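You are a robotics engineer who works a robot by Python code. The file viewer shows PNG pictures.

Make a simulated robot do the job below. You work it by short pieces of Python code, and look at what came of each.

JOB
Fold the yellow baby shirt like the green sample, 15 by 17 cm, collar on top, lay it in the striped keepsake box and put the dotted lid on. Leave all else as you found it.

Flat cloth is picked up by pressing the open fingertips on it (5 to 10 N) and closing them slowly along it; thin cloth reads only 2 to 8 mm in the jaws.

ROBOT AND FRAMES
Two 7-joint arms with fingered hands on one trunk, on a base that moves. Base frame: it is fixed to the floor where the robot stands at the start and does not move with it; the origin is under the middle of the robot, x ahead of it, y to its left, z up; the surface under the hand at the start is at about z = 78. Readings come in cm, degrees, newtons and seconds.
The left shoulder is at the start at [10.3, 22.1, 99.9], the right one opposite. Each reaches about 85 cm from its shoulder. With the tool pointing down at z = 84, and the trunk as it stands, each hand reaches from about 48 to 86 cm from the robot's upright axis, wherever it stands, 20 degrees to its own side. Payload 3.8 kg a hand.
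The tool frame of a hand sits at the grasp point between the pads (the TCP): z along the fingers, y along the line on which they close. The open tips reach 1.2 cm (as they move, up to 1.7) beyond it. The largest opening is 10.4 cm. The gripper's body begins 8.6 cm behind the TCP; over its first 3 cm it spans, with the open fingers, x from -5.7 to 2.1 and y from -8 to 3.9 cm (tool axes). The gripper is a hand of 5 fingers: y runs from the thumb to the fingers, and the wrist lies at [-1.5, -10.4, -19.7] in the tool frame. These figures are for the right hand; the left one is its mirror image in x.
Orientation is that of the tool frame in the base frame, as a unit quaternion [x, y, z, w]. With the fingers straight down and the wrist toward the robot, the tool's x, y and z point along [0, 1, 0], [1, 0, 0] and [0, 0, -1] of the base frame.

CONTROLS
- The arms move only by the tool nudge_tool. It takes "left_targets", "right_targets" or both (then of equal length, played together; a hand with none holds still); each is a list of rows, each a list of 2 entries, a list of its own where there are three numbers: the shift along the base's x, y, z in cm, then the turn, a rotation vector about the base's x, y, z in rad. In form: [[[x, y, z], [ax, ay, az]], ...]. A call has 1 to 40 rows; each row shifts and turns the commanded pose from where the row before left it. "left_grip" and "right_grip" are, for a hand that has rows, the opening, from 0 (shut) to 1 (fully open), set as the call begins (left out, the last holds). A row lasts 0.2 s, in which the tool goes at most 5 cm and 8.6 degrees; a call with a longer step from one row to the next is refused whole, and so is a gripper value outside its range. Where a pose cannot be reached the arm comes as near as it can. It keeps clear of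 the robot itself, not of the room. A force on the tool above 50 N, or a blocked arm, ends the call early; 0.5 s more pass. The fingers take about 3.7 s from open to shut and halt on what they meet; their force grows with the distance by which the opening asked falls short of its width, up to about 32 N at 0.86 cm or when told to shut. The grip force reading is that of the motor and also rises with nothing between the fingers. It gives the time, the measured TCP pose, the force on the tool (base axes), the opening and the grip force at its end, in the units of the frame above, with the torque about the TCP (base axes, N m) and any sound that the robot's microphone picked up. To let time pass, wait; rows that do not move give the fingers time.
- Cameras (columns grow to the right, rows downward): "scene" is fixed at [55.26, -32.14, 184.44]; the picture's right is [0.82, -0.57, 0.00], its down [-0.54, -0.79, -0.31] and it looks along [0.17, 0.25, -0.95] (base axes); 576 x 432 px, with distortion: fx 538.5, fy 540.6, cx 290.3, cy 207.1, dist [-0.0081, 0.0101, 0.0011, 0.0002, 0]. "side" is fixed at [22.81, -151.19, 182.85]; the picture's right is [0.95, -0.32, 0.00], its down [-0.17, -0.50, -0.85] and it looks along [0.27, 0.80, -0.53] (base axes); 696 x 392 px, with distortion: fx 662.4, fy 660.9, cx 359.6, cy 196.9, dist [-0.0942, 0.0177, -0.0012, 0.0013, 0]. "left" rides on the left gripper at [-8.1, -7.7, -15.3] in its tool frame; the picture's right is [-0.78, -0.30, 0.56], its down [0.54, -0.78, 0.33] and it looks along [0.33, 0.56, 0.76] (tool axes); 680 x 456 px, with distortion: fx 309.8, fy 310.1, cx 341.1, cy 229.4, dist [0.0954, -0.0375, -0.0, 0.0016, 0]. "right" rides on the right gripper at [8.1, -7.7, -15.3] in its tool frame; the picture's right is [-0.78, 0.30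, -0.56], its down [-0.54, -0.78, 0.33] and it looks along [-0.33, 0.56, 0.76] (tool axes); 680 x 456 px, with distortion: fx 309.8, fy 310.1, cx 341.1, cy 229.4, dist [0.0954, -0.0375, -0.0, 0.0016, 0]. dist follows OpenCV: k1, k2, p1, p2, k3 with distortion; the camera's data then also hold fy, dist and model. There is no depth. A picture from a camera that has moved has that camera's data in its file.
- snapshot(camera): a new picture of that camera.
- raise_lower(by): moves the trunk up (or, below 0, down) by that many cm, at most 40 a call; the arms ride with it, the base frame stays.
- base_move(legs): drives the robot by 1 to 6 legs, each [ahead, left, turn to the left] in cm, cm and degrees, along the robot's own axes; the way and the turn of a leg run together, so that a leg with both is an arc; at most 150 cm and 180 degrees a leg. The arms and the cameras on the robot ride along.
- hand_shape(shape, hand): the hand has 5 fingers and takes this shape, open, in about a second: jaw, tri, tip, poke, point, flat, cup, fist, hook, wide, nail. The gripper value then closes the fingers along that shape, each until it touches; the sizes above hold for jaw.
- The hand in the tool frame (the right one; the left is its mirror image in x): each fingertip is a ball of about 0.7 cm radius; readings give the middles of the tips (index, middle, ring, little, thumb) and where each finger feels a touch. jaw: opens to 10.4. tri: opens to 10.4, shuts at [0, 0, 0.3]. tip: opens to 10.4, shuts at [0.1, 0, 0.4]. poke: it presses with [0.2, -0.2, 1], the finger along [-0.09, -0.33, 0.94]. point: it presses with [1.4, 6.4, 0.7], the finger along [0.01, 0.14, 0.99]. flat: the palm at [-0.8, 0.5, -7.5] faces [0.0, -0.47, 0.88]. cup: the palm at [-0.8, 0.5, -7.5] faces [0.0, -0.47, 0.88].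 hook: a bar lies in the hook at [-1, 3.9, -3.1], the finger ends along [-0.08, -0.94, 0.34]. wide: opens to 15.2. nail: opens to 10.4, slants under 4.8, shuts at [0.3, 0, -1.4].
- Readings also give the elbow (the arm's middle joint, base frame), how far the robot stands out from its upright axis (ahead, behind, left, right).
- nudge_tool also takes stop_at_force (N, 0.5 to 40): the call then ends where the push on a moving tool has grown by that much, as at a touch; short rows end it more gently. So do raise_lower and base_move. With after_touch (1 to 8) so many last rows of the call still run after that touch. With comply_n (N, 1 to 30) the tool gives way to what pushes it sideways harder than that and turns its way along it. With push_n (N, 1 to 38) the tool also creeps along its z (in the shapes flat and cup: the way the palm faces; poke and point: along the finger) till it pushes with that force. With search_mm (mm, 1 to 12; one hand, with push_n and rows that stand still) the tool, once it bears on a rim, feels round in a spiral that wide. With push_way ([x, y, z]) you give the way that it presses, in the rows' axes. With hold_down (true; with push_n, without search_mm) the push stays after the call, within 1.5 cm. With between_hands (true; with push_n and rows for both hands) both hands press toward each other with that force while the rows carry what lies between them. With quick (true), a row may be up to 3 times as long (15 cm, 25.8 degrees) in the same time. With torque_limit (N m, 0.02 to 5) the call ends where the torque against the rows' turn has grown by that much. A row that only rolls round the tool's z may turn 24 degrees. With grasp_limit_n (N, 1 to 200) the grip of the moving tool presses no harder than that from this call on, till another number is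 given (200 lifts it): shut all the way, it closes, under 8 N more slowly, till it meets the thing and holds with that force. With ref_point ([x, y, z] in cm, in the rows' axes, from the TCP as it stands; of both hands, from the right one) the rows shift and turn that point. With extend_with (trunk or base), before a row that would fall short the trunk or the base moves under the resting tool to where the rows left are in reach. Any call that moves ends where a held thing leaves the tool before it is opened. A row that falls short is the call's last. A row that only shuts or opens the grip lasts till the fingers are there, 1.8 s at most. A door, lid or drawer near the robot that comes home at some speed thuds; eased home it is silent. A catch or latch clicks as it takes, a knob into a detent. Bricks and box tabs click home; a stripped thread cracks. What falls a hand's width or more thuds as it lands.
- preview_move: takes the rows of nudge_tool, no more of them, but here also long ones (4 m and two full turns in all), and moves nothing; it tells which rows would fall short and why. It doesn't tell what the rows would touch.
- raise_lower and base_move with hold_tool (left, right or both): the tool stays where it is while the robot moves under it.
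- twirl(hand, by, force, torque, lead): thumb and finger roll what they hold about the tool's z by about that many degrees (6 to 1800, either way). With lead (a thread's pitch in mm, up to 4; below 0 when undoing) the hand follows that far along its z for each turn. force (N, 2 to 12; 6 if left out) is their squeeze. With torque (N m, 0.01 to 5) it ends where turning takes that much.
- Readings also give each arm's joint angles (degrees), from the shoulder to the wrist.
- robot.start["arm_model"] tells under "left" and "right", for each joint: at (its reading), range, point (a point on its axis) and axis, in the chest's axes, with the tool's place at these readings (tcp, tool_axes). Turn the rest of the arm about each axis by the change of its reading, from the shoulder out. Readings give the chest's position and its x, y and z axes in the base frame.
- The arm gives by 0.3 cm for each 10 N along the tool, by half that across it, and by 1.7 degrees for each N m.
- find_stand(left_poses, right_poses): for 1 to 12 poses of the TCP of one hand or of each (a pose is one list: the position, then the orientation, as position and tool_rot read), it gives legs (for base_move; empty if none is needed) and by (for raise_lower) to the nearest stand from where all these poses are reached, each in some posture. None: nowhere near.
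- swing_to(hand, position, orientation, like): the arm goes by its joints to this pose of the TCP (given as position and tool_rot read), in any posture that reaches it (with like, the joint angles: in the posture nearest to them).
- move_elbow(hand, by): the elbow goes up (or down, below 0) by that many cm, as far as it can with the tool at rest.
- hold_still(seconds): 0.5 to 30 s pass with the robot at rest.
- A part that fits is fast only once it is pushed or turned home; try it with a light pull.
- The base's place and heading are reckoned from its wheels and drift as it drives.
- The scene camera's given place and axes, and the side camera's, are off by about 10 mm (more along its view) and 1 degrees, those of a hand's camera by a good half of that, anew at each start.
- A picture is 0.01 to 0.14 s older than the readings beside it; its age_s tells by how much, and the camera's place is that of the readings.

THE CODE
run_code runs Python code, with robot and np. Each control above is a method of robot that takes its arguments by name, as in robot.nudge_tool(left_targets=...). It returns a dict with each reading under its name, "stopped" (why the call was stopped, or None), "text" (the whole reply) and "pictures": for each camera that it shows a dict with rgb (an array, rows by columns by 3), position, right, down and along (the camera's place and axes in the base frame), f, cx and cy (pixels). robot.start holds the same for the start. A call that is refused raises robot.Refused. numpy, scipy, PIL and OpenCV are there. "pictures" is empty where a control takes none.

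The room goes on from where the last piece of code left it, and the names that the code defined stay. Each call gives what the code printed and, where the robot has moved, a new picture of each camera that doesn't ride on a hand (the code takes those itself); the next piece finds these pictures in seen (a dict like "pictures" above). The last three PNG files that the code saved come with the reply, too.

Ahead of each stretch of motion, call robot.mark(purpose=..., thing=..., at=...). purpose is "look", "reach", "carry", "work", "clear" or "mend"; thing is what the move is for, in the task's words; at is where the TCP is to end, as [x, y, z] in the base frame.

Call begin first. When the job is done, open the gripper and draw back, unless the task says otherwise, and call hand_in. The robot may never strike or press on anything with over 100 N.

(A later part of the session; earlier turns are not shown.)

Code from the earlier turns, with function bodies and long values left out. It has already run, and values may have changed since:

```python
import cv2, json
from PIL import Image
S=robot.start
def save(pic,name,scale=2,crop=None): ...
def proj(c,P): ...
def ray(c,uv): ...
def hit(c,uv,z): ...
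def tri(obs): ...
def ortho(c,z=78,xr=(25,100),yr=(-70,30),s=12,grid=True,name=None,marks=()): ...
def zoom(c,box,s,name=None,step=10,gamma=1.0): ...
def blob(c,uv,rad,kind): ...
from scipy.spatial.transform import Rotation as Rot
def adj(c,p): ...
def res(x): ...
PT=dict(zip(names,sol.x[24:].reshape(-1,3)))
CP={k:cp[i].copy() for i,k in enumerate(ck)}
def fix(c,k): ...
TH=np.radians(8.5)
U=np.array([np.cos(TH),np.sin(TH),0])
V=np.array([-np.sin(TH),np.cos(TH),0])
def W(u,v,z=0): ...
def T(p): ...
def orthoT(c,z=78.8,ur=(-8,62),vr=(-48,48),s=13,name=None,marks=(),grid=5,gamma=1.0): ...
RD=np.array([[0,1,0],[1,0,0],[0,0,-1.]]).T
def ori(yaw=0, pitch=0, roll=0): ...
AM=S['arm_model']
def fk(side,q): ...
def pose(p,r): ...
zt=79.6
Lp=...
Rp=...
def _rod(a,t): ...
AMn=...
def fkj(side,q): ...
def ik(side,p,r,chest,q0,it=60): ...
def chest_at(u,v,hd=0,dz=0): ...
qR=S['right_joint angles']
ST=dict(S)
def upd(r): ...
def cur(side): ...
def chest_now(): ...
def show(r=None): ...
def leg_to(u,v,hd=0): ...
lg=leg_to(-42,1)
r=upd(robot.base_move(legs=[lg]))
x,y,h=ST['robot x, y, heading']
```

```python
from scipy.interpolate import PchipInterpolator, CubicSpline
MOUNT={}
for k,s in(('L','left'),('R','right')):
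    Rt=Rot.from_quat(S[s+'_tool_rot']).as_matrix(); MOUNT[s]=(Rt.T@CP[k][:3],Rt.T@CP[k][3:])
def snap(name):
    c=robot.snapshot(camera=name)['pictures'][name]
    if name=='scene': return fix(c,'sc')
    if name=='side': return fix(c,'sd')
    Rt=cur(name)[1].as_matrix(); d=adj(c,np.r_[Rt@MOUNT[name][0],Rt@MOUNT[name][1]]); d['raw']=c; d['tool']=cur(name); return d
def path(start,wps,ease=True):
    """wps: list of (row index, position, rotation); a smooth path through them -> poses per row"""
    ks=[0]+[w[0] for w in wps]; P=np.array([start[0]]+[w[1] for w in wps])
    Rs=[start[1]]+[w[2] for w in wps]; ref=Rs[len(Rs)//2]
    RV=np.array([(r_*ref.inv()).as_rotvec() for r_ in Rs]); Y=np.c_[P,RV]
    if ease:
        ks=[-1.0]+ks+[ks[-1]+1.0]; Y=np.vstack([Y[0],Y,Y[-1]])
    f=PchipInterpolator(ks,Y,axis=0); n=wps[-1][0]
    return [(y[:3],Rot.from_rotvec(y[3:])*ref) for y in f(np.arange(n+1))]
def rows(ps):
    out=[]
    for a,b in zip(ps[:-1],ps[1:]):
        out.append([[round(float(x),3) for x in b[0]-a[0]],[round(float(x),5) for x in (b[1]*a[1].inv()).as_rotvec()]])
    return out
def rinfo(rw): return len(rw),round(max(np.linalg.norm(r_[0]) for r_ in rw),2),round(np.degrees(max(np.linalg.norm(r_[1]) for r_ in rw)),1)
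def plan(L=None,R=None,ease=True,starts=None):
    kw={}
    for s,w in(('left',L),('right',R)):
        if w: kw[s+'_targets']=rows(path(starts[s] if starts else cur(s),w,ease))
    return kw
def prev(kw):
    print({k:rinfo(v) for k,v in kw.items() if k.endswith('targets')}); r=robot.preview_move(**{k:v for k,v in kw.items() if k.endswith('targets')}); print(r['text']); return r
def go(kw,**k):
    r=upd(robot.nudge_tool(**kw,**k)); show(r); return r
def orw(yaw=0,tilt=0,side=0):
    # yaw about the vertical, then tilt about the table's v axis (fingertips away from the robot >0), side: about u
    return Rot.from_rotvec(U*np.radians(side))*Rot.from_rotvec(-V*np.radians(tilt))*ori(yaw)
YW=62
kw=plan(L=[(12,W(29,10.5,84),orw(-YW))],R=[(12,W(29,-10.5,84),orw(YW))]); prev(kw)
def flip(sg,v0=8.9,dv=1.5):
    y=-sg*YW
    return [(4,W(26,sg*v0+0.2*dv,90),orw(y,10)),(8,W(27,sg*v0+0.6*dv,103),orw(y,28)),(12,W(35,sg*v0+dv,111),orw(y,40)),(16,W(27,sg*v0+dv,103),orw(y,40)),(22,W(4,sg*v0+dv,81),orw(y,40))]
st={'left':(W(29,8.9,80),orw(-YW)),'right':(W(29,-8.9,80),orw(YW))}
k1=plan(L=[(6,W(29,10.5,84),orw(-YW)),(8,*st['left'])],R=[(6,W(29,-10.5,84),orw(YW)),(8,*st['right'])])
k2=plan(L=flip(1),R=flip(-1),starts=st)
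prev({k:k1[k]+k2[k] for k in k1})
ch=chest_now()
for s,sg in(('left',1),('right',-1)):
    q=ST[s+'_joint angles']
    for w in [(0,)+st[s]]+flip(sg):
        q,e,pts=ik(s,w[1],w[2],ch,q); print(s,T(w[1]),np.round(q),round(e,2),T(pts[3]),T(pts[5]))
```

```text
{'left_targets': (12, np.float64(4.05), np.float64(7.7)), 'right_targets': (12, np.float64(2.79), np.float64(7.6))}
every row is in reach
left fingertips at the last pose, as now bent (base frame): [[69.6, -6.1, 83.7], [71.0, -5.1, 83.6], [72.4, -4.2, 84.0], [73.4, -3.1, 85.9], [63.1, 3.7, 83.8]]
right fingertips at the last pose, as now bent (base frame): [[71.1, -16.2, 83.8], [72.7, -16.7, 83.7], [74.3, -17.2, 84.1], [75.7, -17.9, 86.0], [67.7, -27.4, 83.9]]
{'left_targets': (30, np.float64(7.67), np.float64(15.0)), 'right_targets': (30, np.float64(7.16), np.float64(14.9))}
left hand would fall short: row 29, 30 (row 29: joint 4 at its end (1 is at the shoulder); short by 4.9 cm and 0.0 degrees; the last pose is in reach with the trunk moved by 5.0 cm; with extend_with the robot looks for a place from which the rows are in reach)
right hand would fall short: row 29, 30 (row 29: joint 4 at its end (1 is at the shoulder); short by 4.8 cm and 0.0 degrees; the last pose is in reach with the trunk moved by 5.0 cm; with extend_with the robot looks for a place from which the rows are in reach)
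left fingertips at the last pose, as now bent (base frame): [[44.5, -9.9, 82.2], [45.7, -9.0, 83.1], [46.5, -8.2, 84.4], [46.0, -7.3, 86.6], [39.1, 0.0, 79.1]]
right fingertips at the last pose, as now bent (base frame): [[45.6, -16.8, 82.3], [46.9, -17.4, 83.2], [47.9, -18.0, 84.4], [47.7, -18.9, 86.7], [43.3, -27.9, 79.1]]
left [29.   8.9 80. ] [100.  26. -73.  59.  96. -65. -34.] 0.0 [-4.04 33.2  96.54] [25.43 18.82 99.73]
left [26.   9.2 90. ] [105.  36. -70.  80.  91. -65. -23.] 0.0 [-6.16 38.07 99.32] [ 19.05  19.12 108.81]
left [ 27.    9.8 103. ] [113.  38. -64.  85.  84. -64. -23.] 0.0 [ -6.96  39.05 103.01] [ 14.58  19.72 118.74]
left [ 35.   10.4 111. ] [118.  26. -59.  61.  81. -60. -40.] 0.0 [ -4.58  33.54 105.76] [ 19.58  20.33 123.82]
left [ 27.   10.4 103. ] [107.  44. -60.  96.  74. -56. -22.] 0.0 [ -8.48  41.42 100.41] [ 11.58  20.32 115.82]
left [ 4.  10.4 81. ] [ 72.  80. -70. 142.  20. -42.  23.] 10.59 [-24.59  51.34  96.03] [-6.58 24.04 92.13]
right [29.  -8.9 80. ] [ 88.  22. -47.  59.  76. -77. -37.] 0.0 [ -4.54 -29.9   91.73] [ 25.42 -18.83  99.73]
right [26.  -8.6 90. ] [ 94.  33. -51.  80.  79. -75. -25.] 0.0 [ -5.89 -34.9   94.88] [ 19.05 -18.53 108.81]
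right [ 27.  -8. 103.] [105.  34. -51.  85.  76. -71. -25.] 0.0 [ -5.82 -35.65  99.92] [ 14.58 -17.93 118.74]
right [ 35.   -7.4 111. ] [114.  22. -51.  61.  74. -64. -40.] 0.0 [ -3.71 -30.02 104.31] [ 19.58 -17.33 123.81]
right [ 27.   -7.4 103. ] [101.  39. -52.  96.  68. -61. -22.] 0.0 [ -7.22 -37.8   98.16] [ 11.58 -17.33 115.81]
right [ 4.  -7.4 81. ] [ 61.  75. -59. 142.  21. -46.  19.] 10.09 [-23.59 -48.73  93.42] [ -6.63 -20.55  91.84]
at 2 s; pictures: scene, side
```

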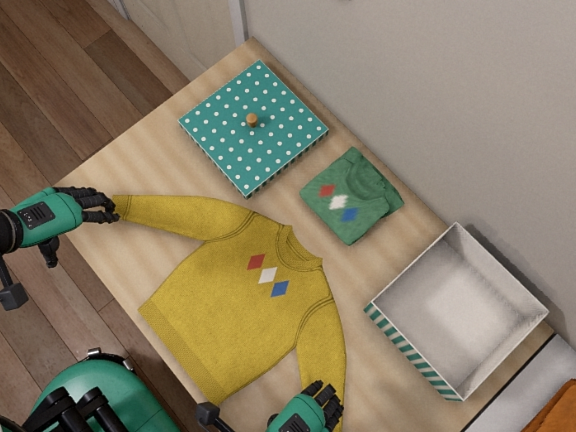

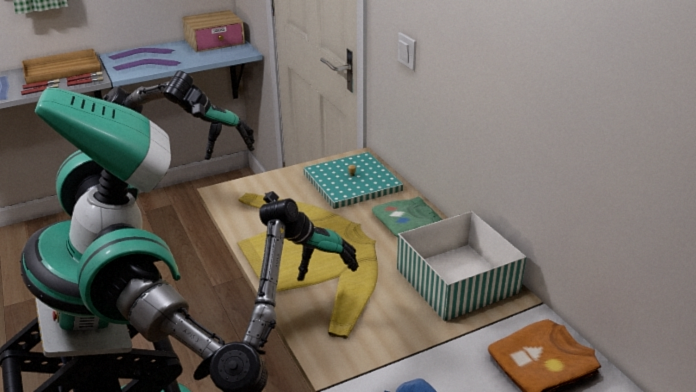

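```python
def fs(L,R):
    r=robot.find_stand(left_poses=[pose(*x) for x in L],right_poses=[pose(*x) for x in R]); return r['legs'],r['by']
for tl in(20,30,40):
  for far in (0,1):
    L=[(W(29,10.5,79.8),orw(-YW)),(W(35,10.4,111),orw(-YW,35)),(W(4,10.4,81),orw(-YW,tl))]+([(W(29,-9,79.8),orw(-55))] if far else [])
    R=[(W(29,-10.5,79.8),orw(YW)),(W(35,-7.4,111),orw(YW,35)),(W(4,-7.4,81),orw(YW,tl))]+([(W(29,12,79.8),orw(55))] if far else [])
    print(tl,far,fs(L,R))
```

```text
20 0 ([[15.0, -22.5, 0.0]], 10.0)
20 1 ([[15.0, 0.0, 0.0]], 20.0)
30 0 ([[15.0, -22.5, 0.0]], 10.0)
30 1 ([[15.0, 0.0, 0.0]], 20.0)
40 0 ([[15.0, -22.5, 0.0]], 10.0)
40 1 ([[15.0, 0.0, 0.0]], 20.0)
at 2 s; pictures: scene, side
```

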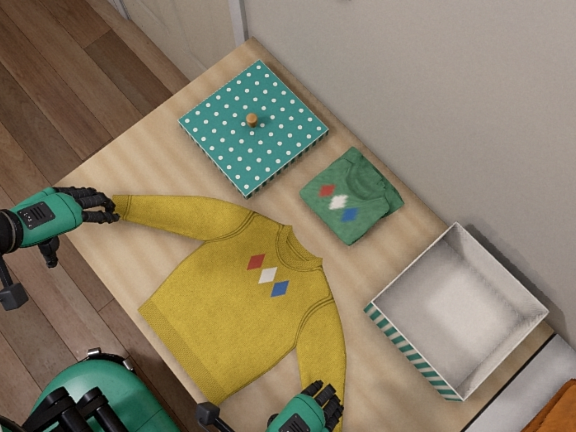

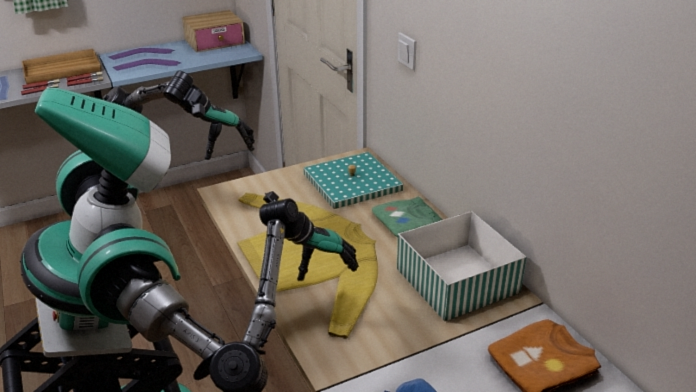

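```python
robot.mark(purpose='reach',thing='yellow baby shirt (both shoulders)',at=list(map(float,W(28.9,-10.5,79.9))))
kw=plan(L=[(13,W(28.9,10.5,83),orw(-YW))],R=[(13,W(28.9,-10.5,83),orw(YW))]); print({k:rinfo(v) for k,v in kw.items()})
r=go(kw,left_grip=0.33,right_grip=0.33)
print(ST['left_fingertips'],ST['right_fingertips'])
cl=snap('left');cr=snap('right');csn=snap('scene')
def tips(s):
    p,R_=cur(s); return p+R_.apply(np.array(ST[s+'_fingertips']))
def drawtips(c,s,scale=2,extra=()):
    im=cv2.resize(c['rgb'],None,fx=scale,fy=scale,interpolation=cv2.INTER_CUBIC)
    for s_ in ([s] if isinstance(s,str) else s):
        for p in proj(c,tips(s_)): cv2.circle(im,tuple(int((x+0.5)*scale) for x in p),3,(255,0,255),-1)
    for e in extra:
        p=proj(c,e); cv2.circle(im,tuple(int((x+0.5)*scale) for x in p),4,(0,255,255),1)
    return im
ex=[PT[n] for n in('red','white','blue','pitL','pitR','colL','colR')]
Image.fromarray(drawtips(cl,'left',2,ex)).save('a.png');Image.fromarray(drawtips(cr,'right',2,ex)).save('b.png')
Image.fromarray(drawtips(csn,['left','right'],5,ex)[800:1900,900:2100]).save('c.png')
```

```text
{'left_targets': (13, np.float64(3.82), np.float64(7.2)), 'right_targets': (13, np.float64(2.62), np.float64(7.1))}
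stopped: None t 5.2 
left T [28.9  10.57 83.  ] F [-0.3, 0.0, 0.4] w 3.42 gf 0.0 q [106.  28. -79.  60. 103. -66. -35.] elb [-4.36 34.51 99.21]
right T [ 28.87 -10.43  83.06] F [0.0, 0.1, 0.4] w 3.56 gf 0.0 q [ 89.  22. -42.  60.  74. -82. -36.] elb [ -4.51 -30.1   92.4 ]
[[-0.49, 2.39, 0.39], [1.07, 2.41, 0.35], [2.69, 2.55, 0.0], [4.27, 2.74, -1.21], [0.04, -2.48, 0.32]] [[0.61, 2.46, 0.42], [-1.12, 2.36, 0.38], [-2.71, 2.52, 0.02], [-4.32, 2.74, -1.19], [0.05, -2.47, 0.3]]
at 5 s; pictures: scene, side, a.png, b.png, c.png
```

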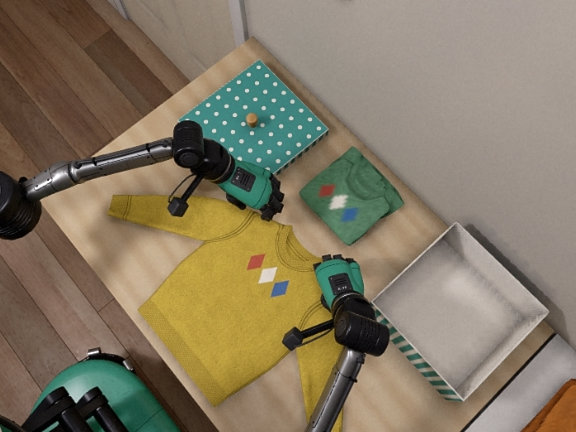

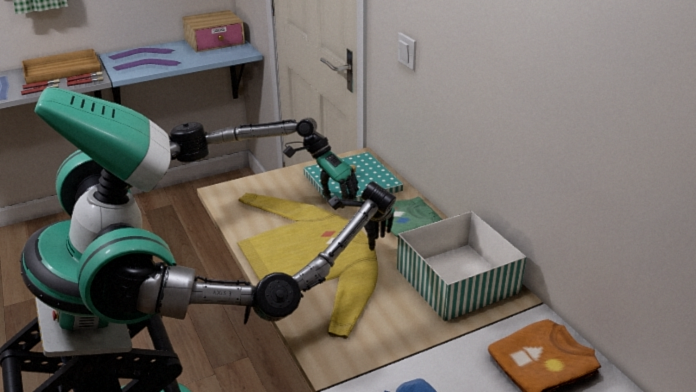

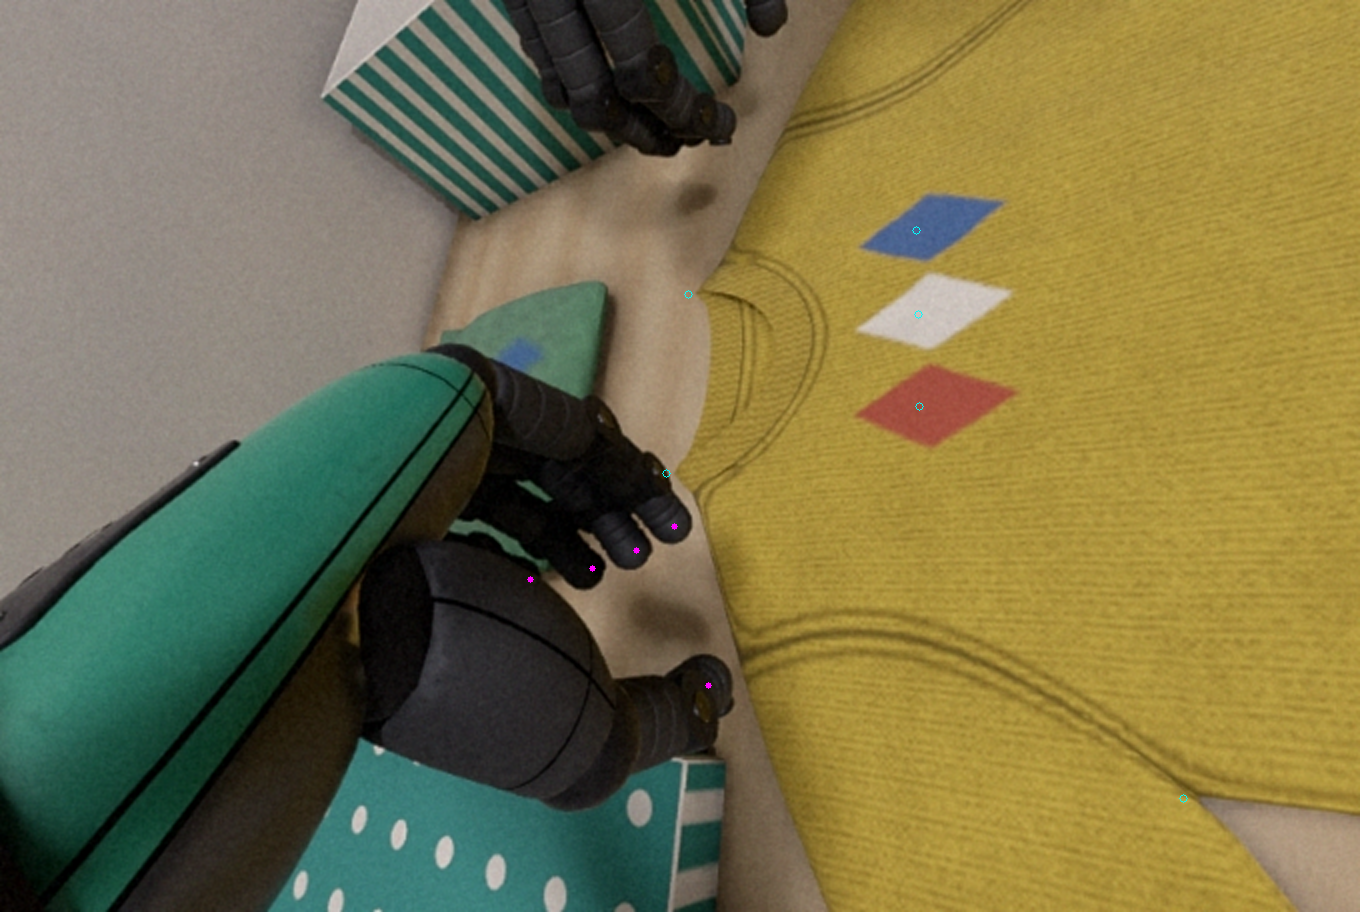

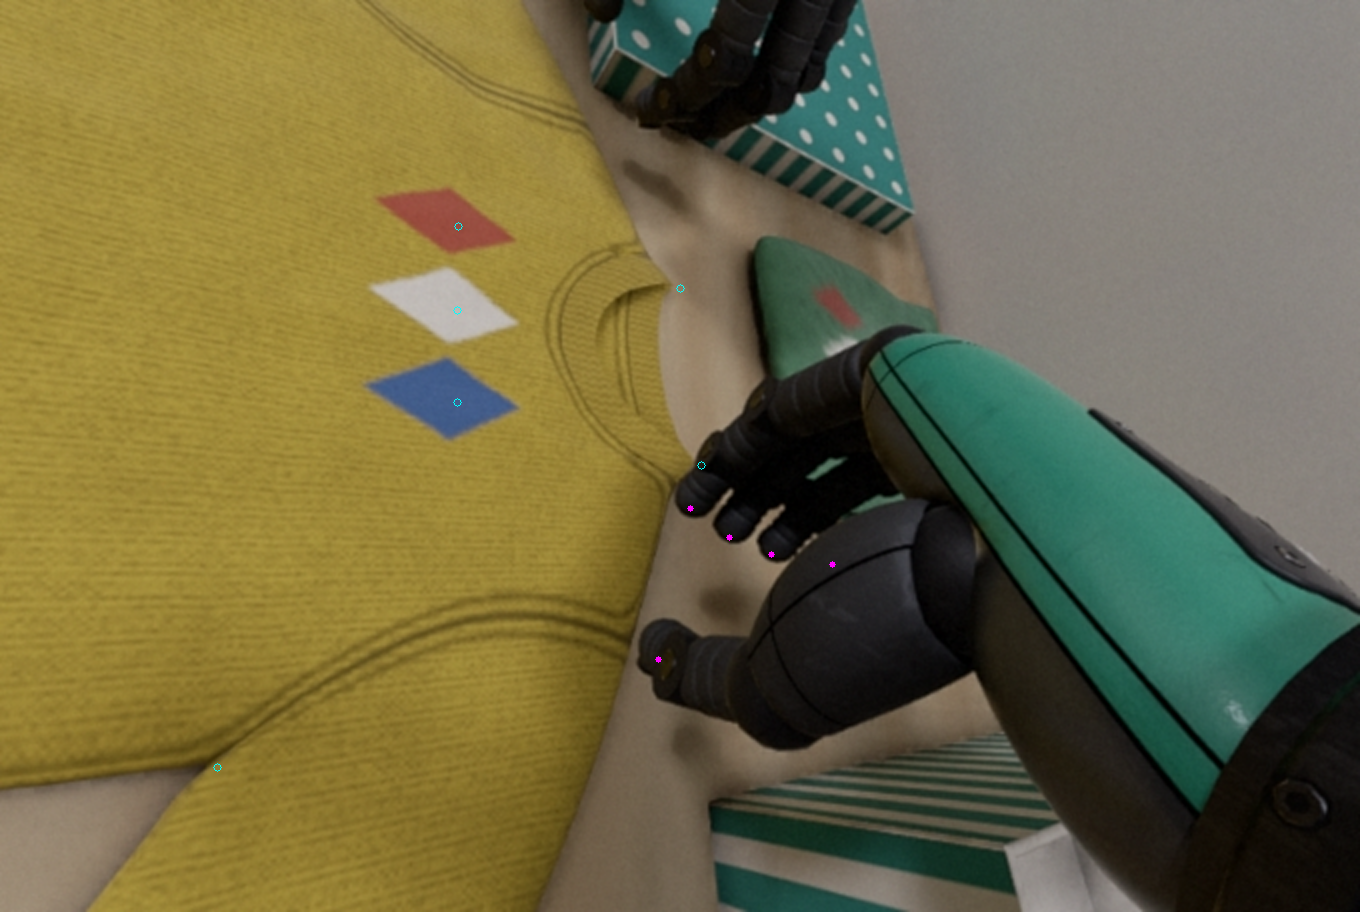

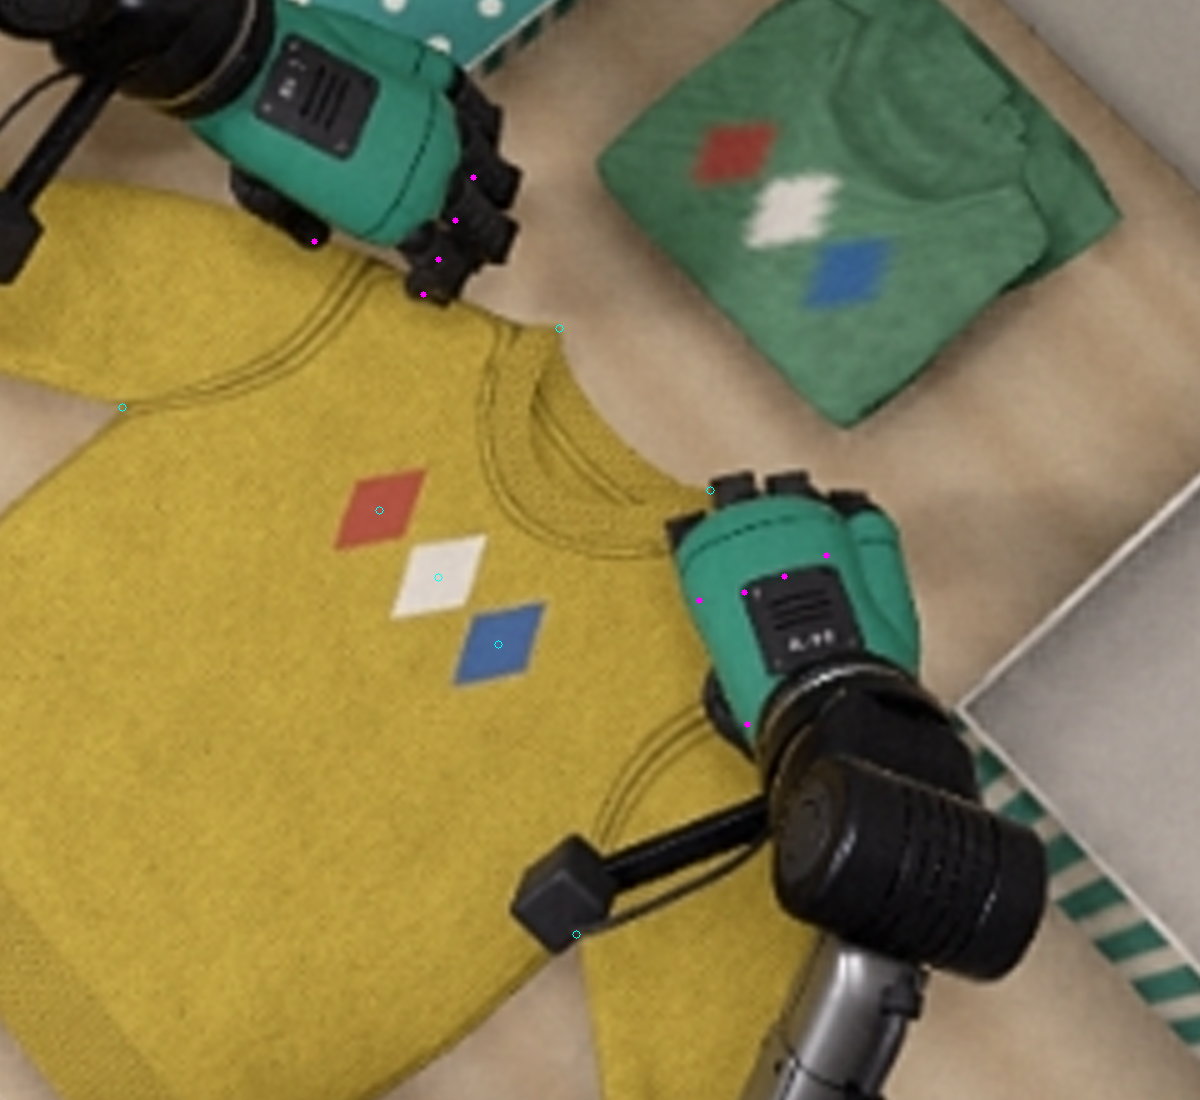

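```python
kw=plan(L=[(4,W(28.4,10.5,80.2),orw(-YW))],R=[(4,W(28.4,-10.5,80.2),orw(YW))])
r=go(kw)
zr=[[0,0,0],[0,0,0]]
r=go(dict(left_targets=[zr]*4,right_targets=[zr]*4),push_n=7); print(r['text'])
```

```text
stopped: None t 6.4 
left T [28.4  10.52 80.14] F [-0.3, 0.1, 0.3] w 3.42 gf 0.1 q [103.  30. -80.  62. 102. -63. -35.] elb [-4.68 35.06 97.82]
right T [ 28.41 -10.51  80.14] F [0.1, 0.0, -0.1] w 3.56 gf 0.0 q [ 85.  23. -42.  62.  74. -80. -38.] elb [ -5.18 -30.59  90.69]
stopped: None t 7.7 
left T [28.42 10.54 79.05] F [-0.2, -0.1, 0.0] w 3.42 gf 0.1 q [102.  30. -79.  62. 102. -62. -35.] elb [-4.76 35.05 97.3 ]
right T [ 28.43 -10.51  78.99] F [0.0, -0.5, 0.5] w 3.56 gf 0.1 q [ 84.  23. -42.  62.  73. -79. -38.] elb [ -5.36 -30.55  90.19]
t: 7.7
left_position: [66.05, -1.16, 79.05]
left_tool_rot: [0.95, 0.312, 0.001, 0.001]
left_wrist_force: [-0.2, -0.1, 0.0]
left_mean force: [-0.25, 0.02, 0.13]
left_wrist_torque: [0.01, -0.03, 0.02]
left_grip_width: 3.42
left_finger_force: 0.1
left_shape: jaw
left_fingertips: [[-0.49, 2.39, 0.39], [1.07, 2.41, 0.35], [2.69, 2.55, 0.0], [4.27, 2.74, -1.21], [0.04, -2.48, 0.32]]
left_joint angles: [102.2, 29.7, -79.4, 61.9, 101.6, -61.9, -35.3]
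left_elbow: [29.61, 18.18, 97.3]
right_position: [69.17, -21.97, 78.99]
right_tool_rot: [0.168, 0.986, 0.004, -0.001]
right_wrist_force: [0.0, -0.5, 0.5]
right_mean force: [-0.07, 0.0, 0.16]
right_wrist_torque: [0.02, 0.02, 0.01]
right_grip_width: 3.56
right_finger_force: 0.1
right_shape: jaw
right_fingertips: [[0.61, 2.46, 0.42], [-1.12, 2.36, 0.38], [-2.71, 2.52, 0.02], [-4.32, 2.74, -1.19], [0.05, -2.47, 0.3]]
right_joint angles: [83.9, 22.7, -41.8, 61.9, 73.4, -79.0, -38.3]
right_elbow: [38.71, -46.79, 90.19]
left joints allow a turn about the tool's z of: [30.0, -140.0]
right joints allow a turn about the tool's z of: [150.0, -30.0]
trunk travel left (down, up): [-9.8, 35.8]
robot x, y, heading: [-1.87, -21.34, 8.5]
stands out: [77.0, 35.0, 41.0, 39.0]
chest position: [4.6, -19.99, 101.25]
chest axes: [[0.9346, 0.1403, -0.3268], [-0.1484, 0.9889, -0.0001], [0.3231, 0.0486, 0.9451]]
at 8 s; pictures: scene, side
```

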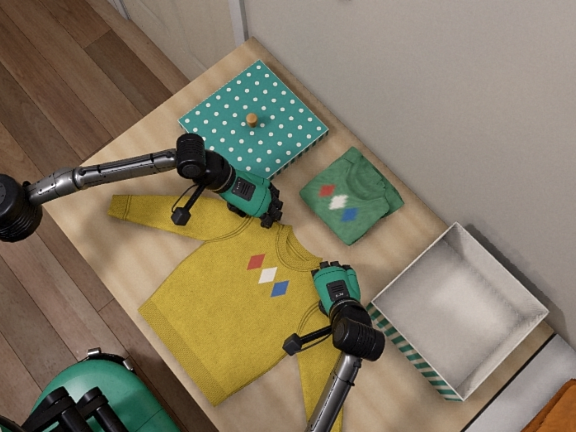

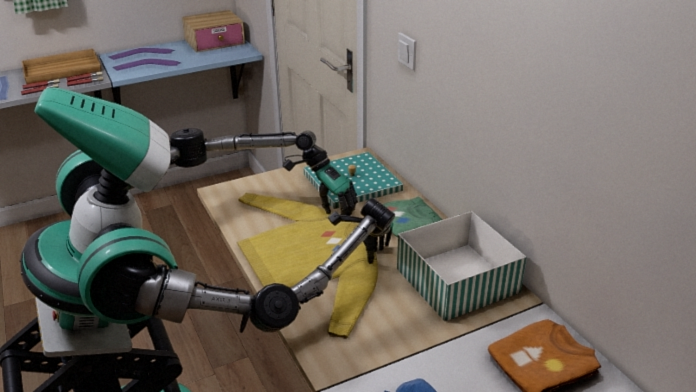

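```python
r=go(dict(left_targets=[zr]*6,right_targets=[zr]*6),push_n=7)
print({k:v for k,v in r.items() if 'touch' in k or 'mean' in k or 'fingertips' in k})
cl=snap('left');cr=snap('right')
Image.fromarray(drawtips(cl,'left',2,ex)).save('a.png');Image.fromarray(drawtips(cr,'right',2,ex)).save('b.png')
```

```text
stopped: None t 9.4 
left T [28.39 10.48 78.79] F [0.1, 0.6, 8.2] w 3.38 gf 0.0 q [102.  30. -79.  62. 101. -61. -36.] elb [-4.78 34.97 97.1 ]
right T [ 28.33 -10.44  78.91] F [0.8, 0.2, 6.2] w 3.58 gf 0.1 q [ 84.  23. -42.  62.  73. -79. -38.] elb [ -5.38 -30.56  90.1 ]
{'left_mean force': [-0.02, 0.37, 5.5], 'left_fingertips': [[-0.58, 2.34, 0.35], [1.07, 2.41, 0.35], [2.69, 2.55, 0.0], [4.27, 2.74, -1.21], [0.04, -2.48, 0.32]], 'right_mean force': [0.22, -0.1, 5.61], 'right_fingertips': [[0.61, 2.46, 0.42], [-1.12, 2.36, 0.38], [-2.71, 2.52, 0.02], [-4.32, 2.74, -1.19], [-0.08, -2.56, 0.31]]}
at 9 s; pictures: scene, side, a.png, b.png
```

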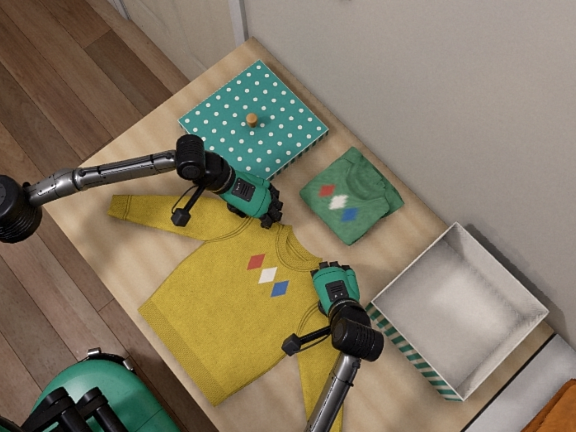

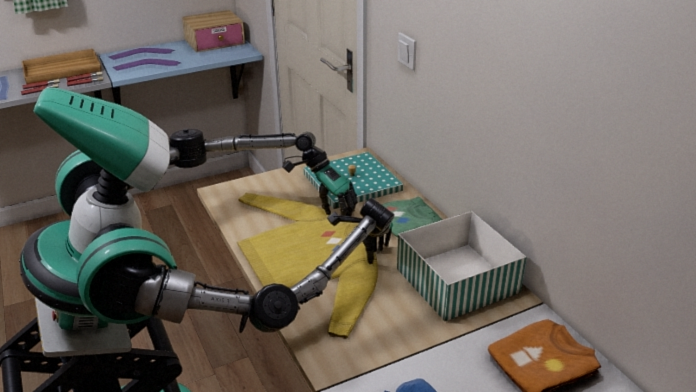

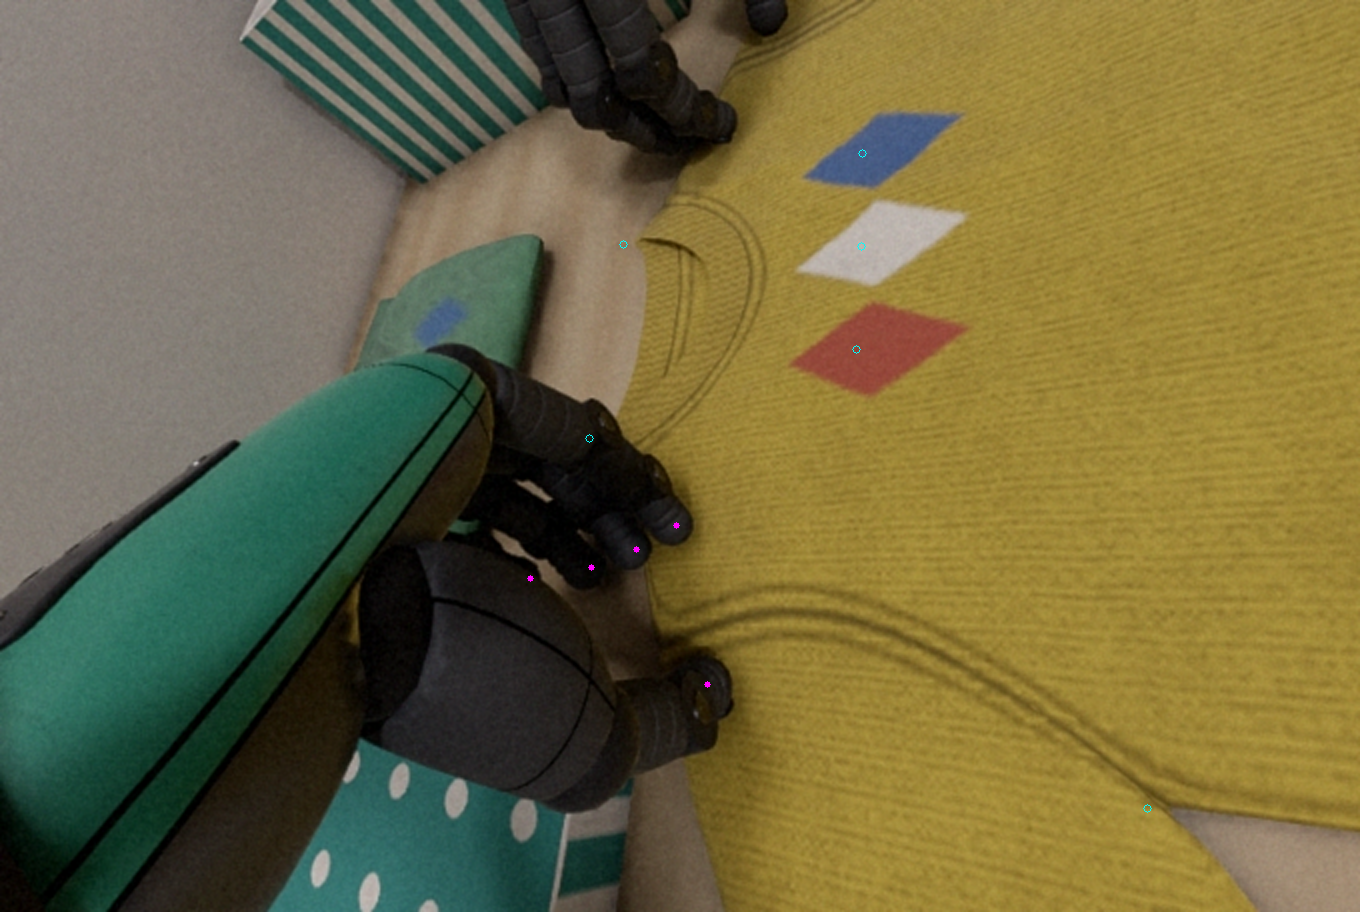

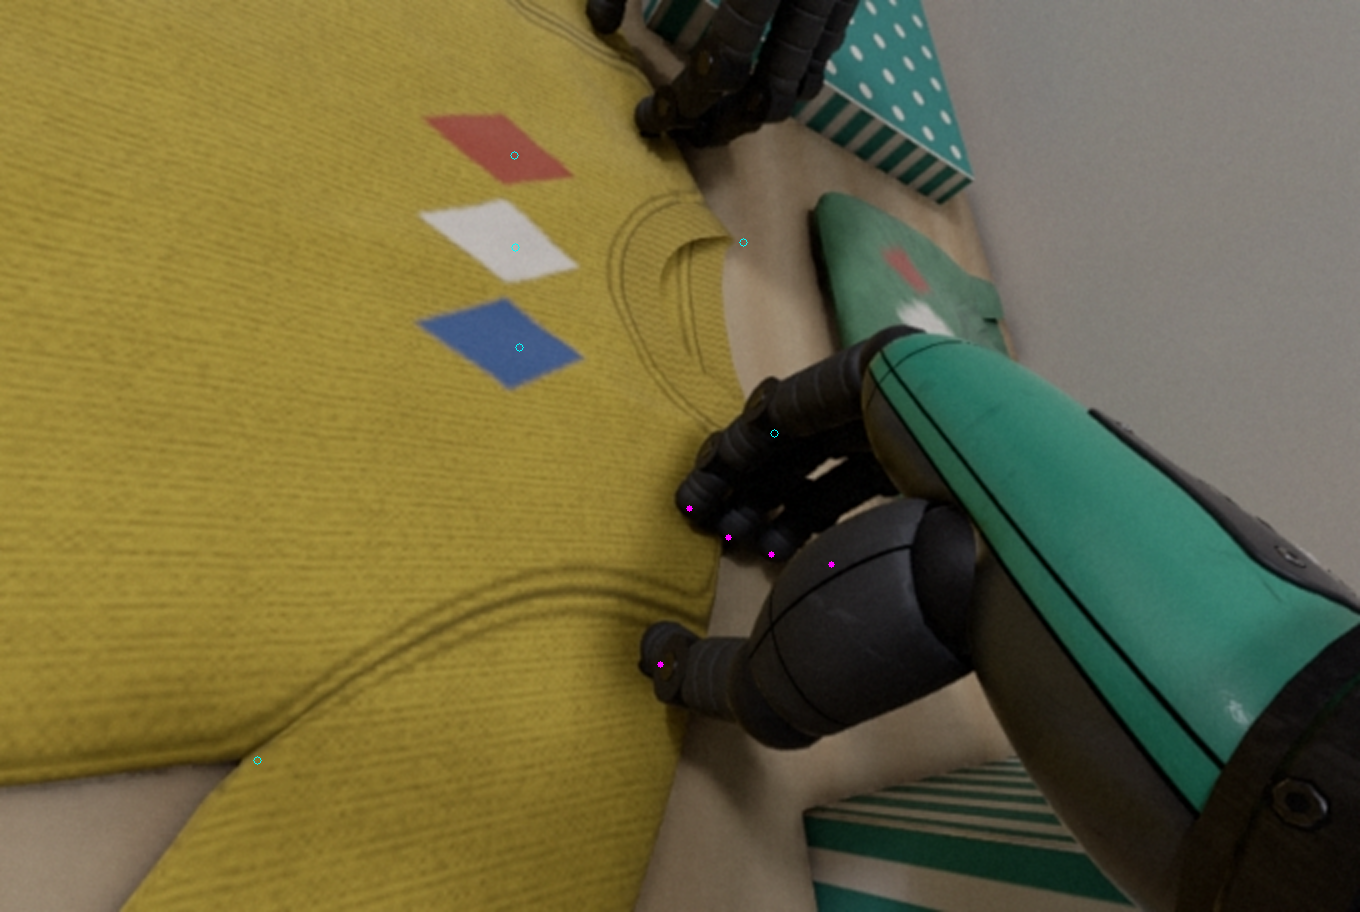

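```python
def closerows(s,d,n=6,extra=3,pre=0):
    y=cur(s)[1].apply([0,1,0]); y[2]=0; y/=np.linalg.norm(y)
    return [zr]*pre+[[[round(float(x),3) for x in y*d/n],[0,0,0]]]*n+[zr]*extra
r=go(dict(left_targets=closerows('left',1.4),right_targets=closerows('right',1.4)),push_n=7,left_grip=0,right_grip=0)
print({k:v for k,v in r.items() if 'touch' in k or 'mean' in k or 'fingertips' in k})
def hands(names=('left','right'),scale=2,gamma=0.8):
    out=[]
    for s,f in zip(names,('a.png','b.png','c.png')):
        c=snap(s); out.append(c); zoom(c,(0,0,c['rgb'].shape[1],c['rgb'].shape[0]),scale,f,step=0,gamma=gamma)
    return out
cl,cr=hands()
```

```text
stopped: None t 11.7 
left T [29.02  9.25 78.79] F [-1.1, 0.7, 6.8] w 0.0 gf 32.3 q [102.  27. -79.  59. 101. -62. -35.] elb [-4.18 33.66 97.08]
right T [29.02 -9.18 78.95] F [-0.2, -0.5, 5.8] w 0.0 gf 31.3 q [ 85.  20. -42.  59.  73. -78. -39.] elb [ -4.8  -29.33  90.5 ]
{'left_mean force': [-0.88, 0.24, 6.88], 'left_fingertips': [[-0.56, 0.38, 0.52], [0.99, 0.33, 0.42], [2.66, -0.1, 0.12], [4.17, 0.19, -1.21], [0.0, -0.97, 0.37]], 'right_mean force': [-0.43, -0.89, 6.96], 'right_fingertips': [[0.55, 0.3, 0.43], [-0.88, 0.33, 0.53], [-2.66, 0.01, 0.13], [-4.2, 0.2, -1.22], [0.1, -0.96, 0.27]]}
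at 12 s; pictures: scene, side, a.png, b.png
```

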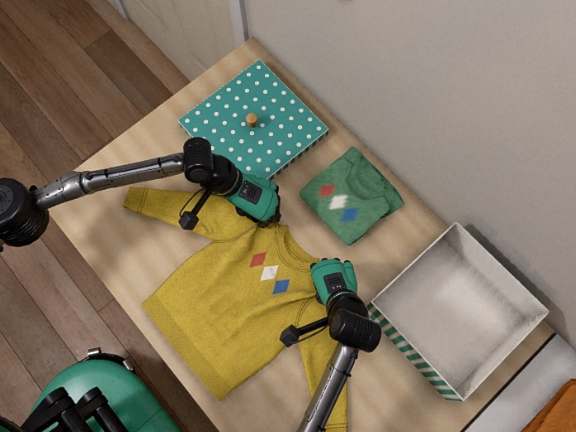

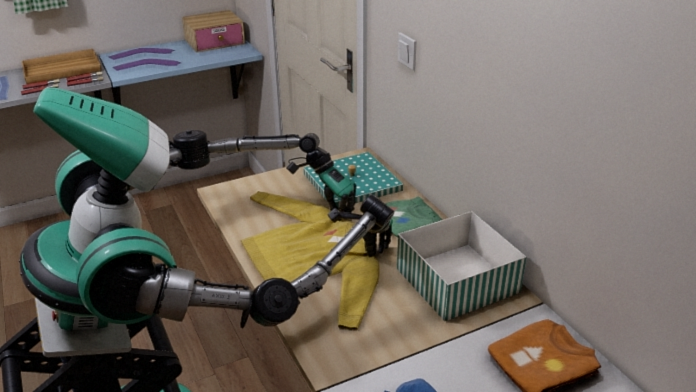

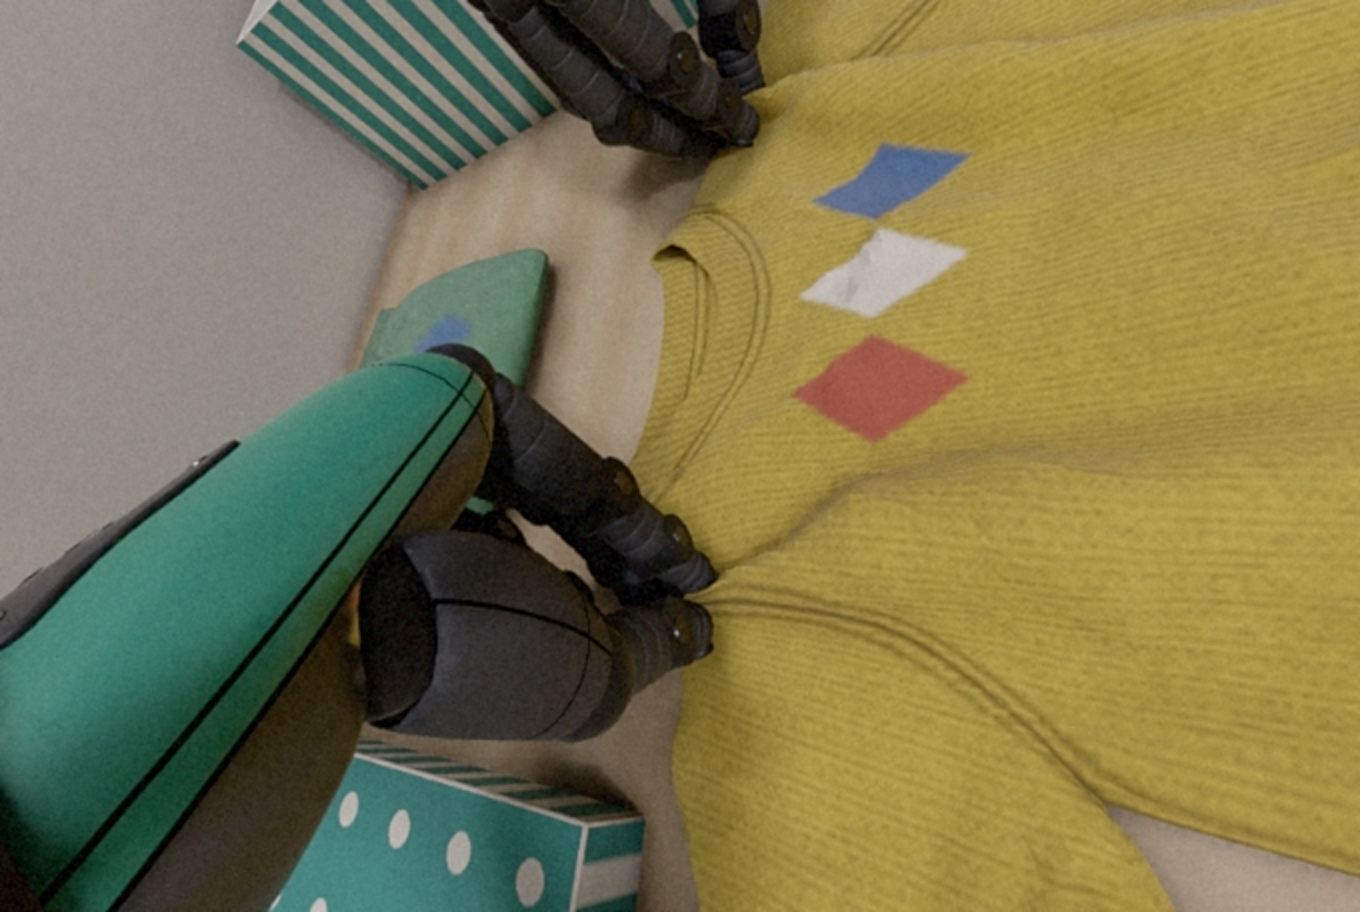

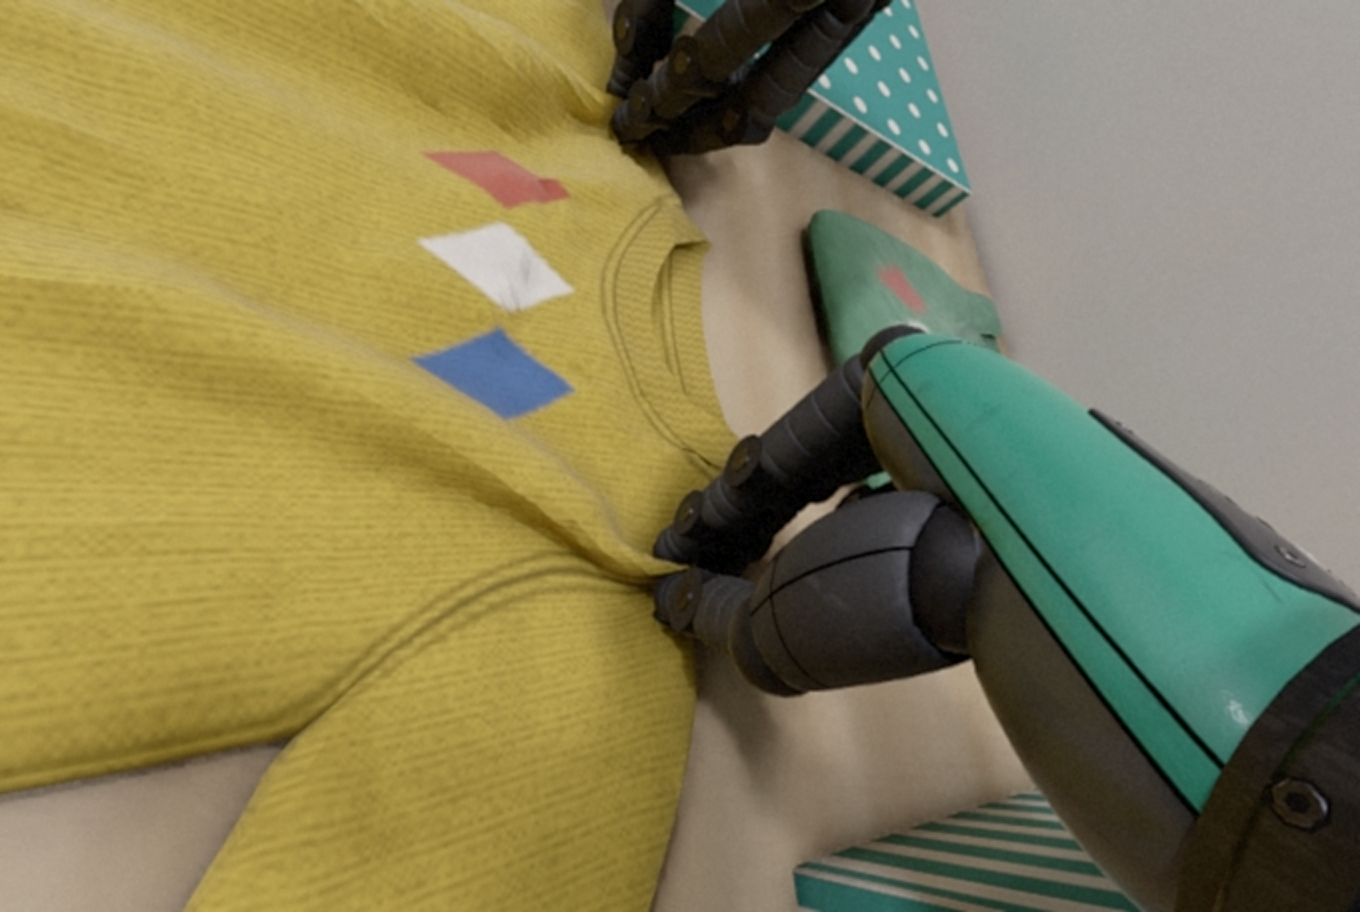

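```python
robot.mark(purpose='work',thing='yellow baby shirt (turn it face down)',at=list(map(float,W(5,-7.8,80.5))))
def both(f): return dict(L=f(1),R=f(-1))
kw=plan(**both(lambda sg:[(2,W(28.9,sg*9.25,81),orw(-sg*YW,1)),(7,W(26.5,sg*9.3+0.3,91),orw(-sg*YW,10))])); print({k:rinfo(v) for k,v in kw.items()})
r=go(kw)
cl,cr=hands()
```

```text
{'left_targets': (7, np.float64(2.72), np.float64(2.5)), 'right_targets': (7, np.float64(2.74), np.float64(2.5))}
stopped: None t 13.6 
left T [26.55  9.56 90.56] F [0.0, -0.9, -0.1] w 0.0 gf 31.9 q [111.  36. -77.  77.  97. -63. -25.] elb [ -6.24  38.14 101.41]
right T [26.59 -9.13 90.57] F [0.0, 0.3, -0.3] w 0.0 gf 32.3 q [ 89.  26. -39.  78.  70. -84. -28.] elb [ -5.13 -32.31  92.69]
at 15 s; pictures: scene, side, a.png, b.png
```

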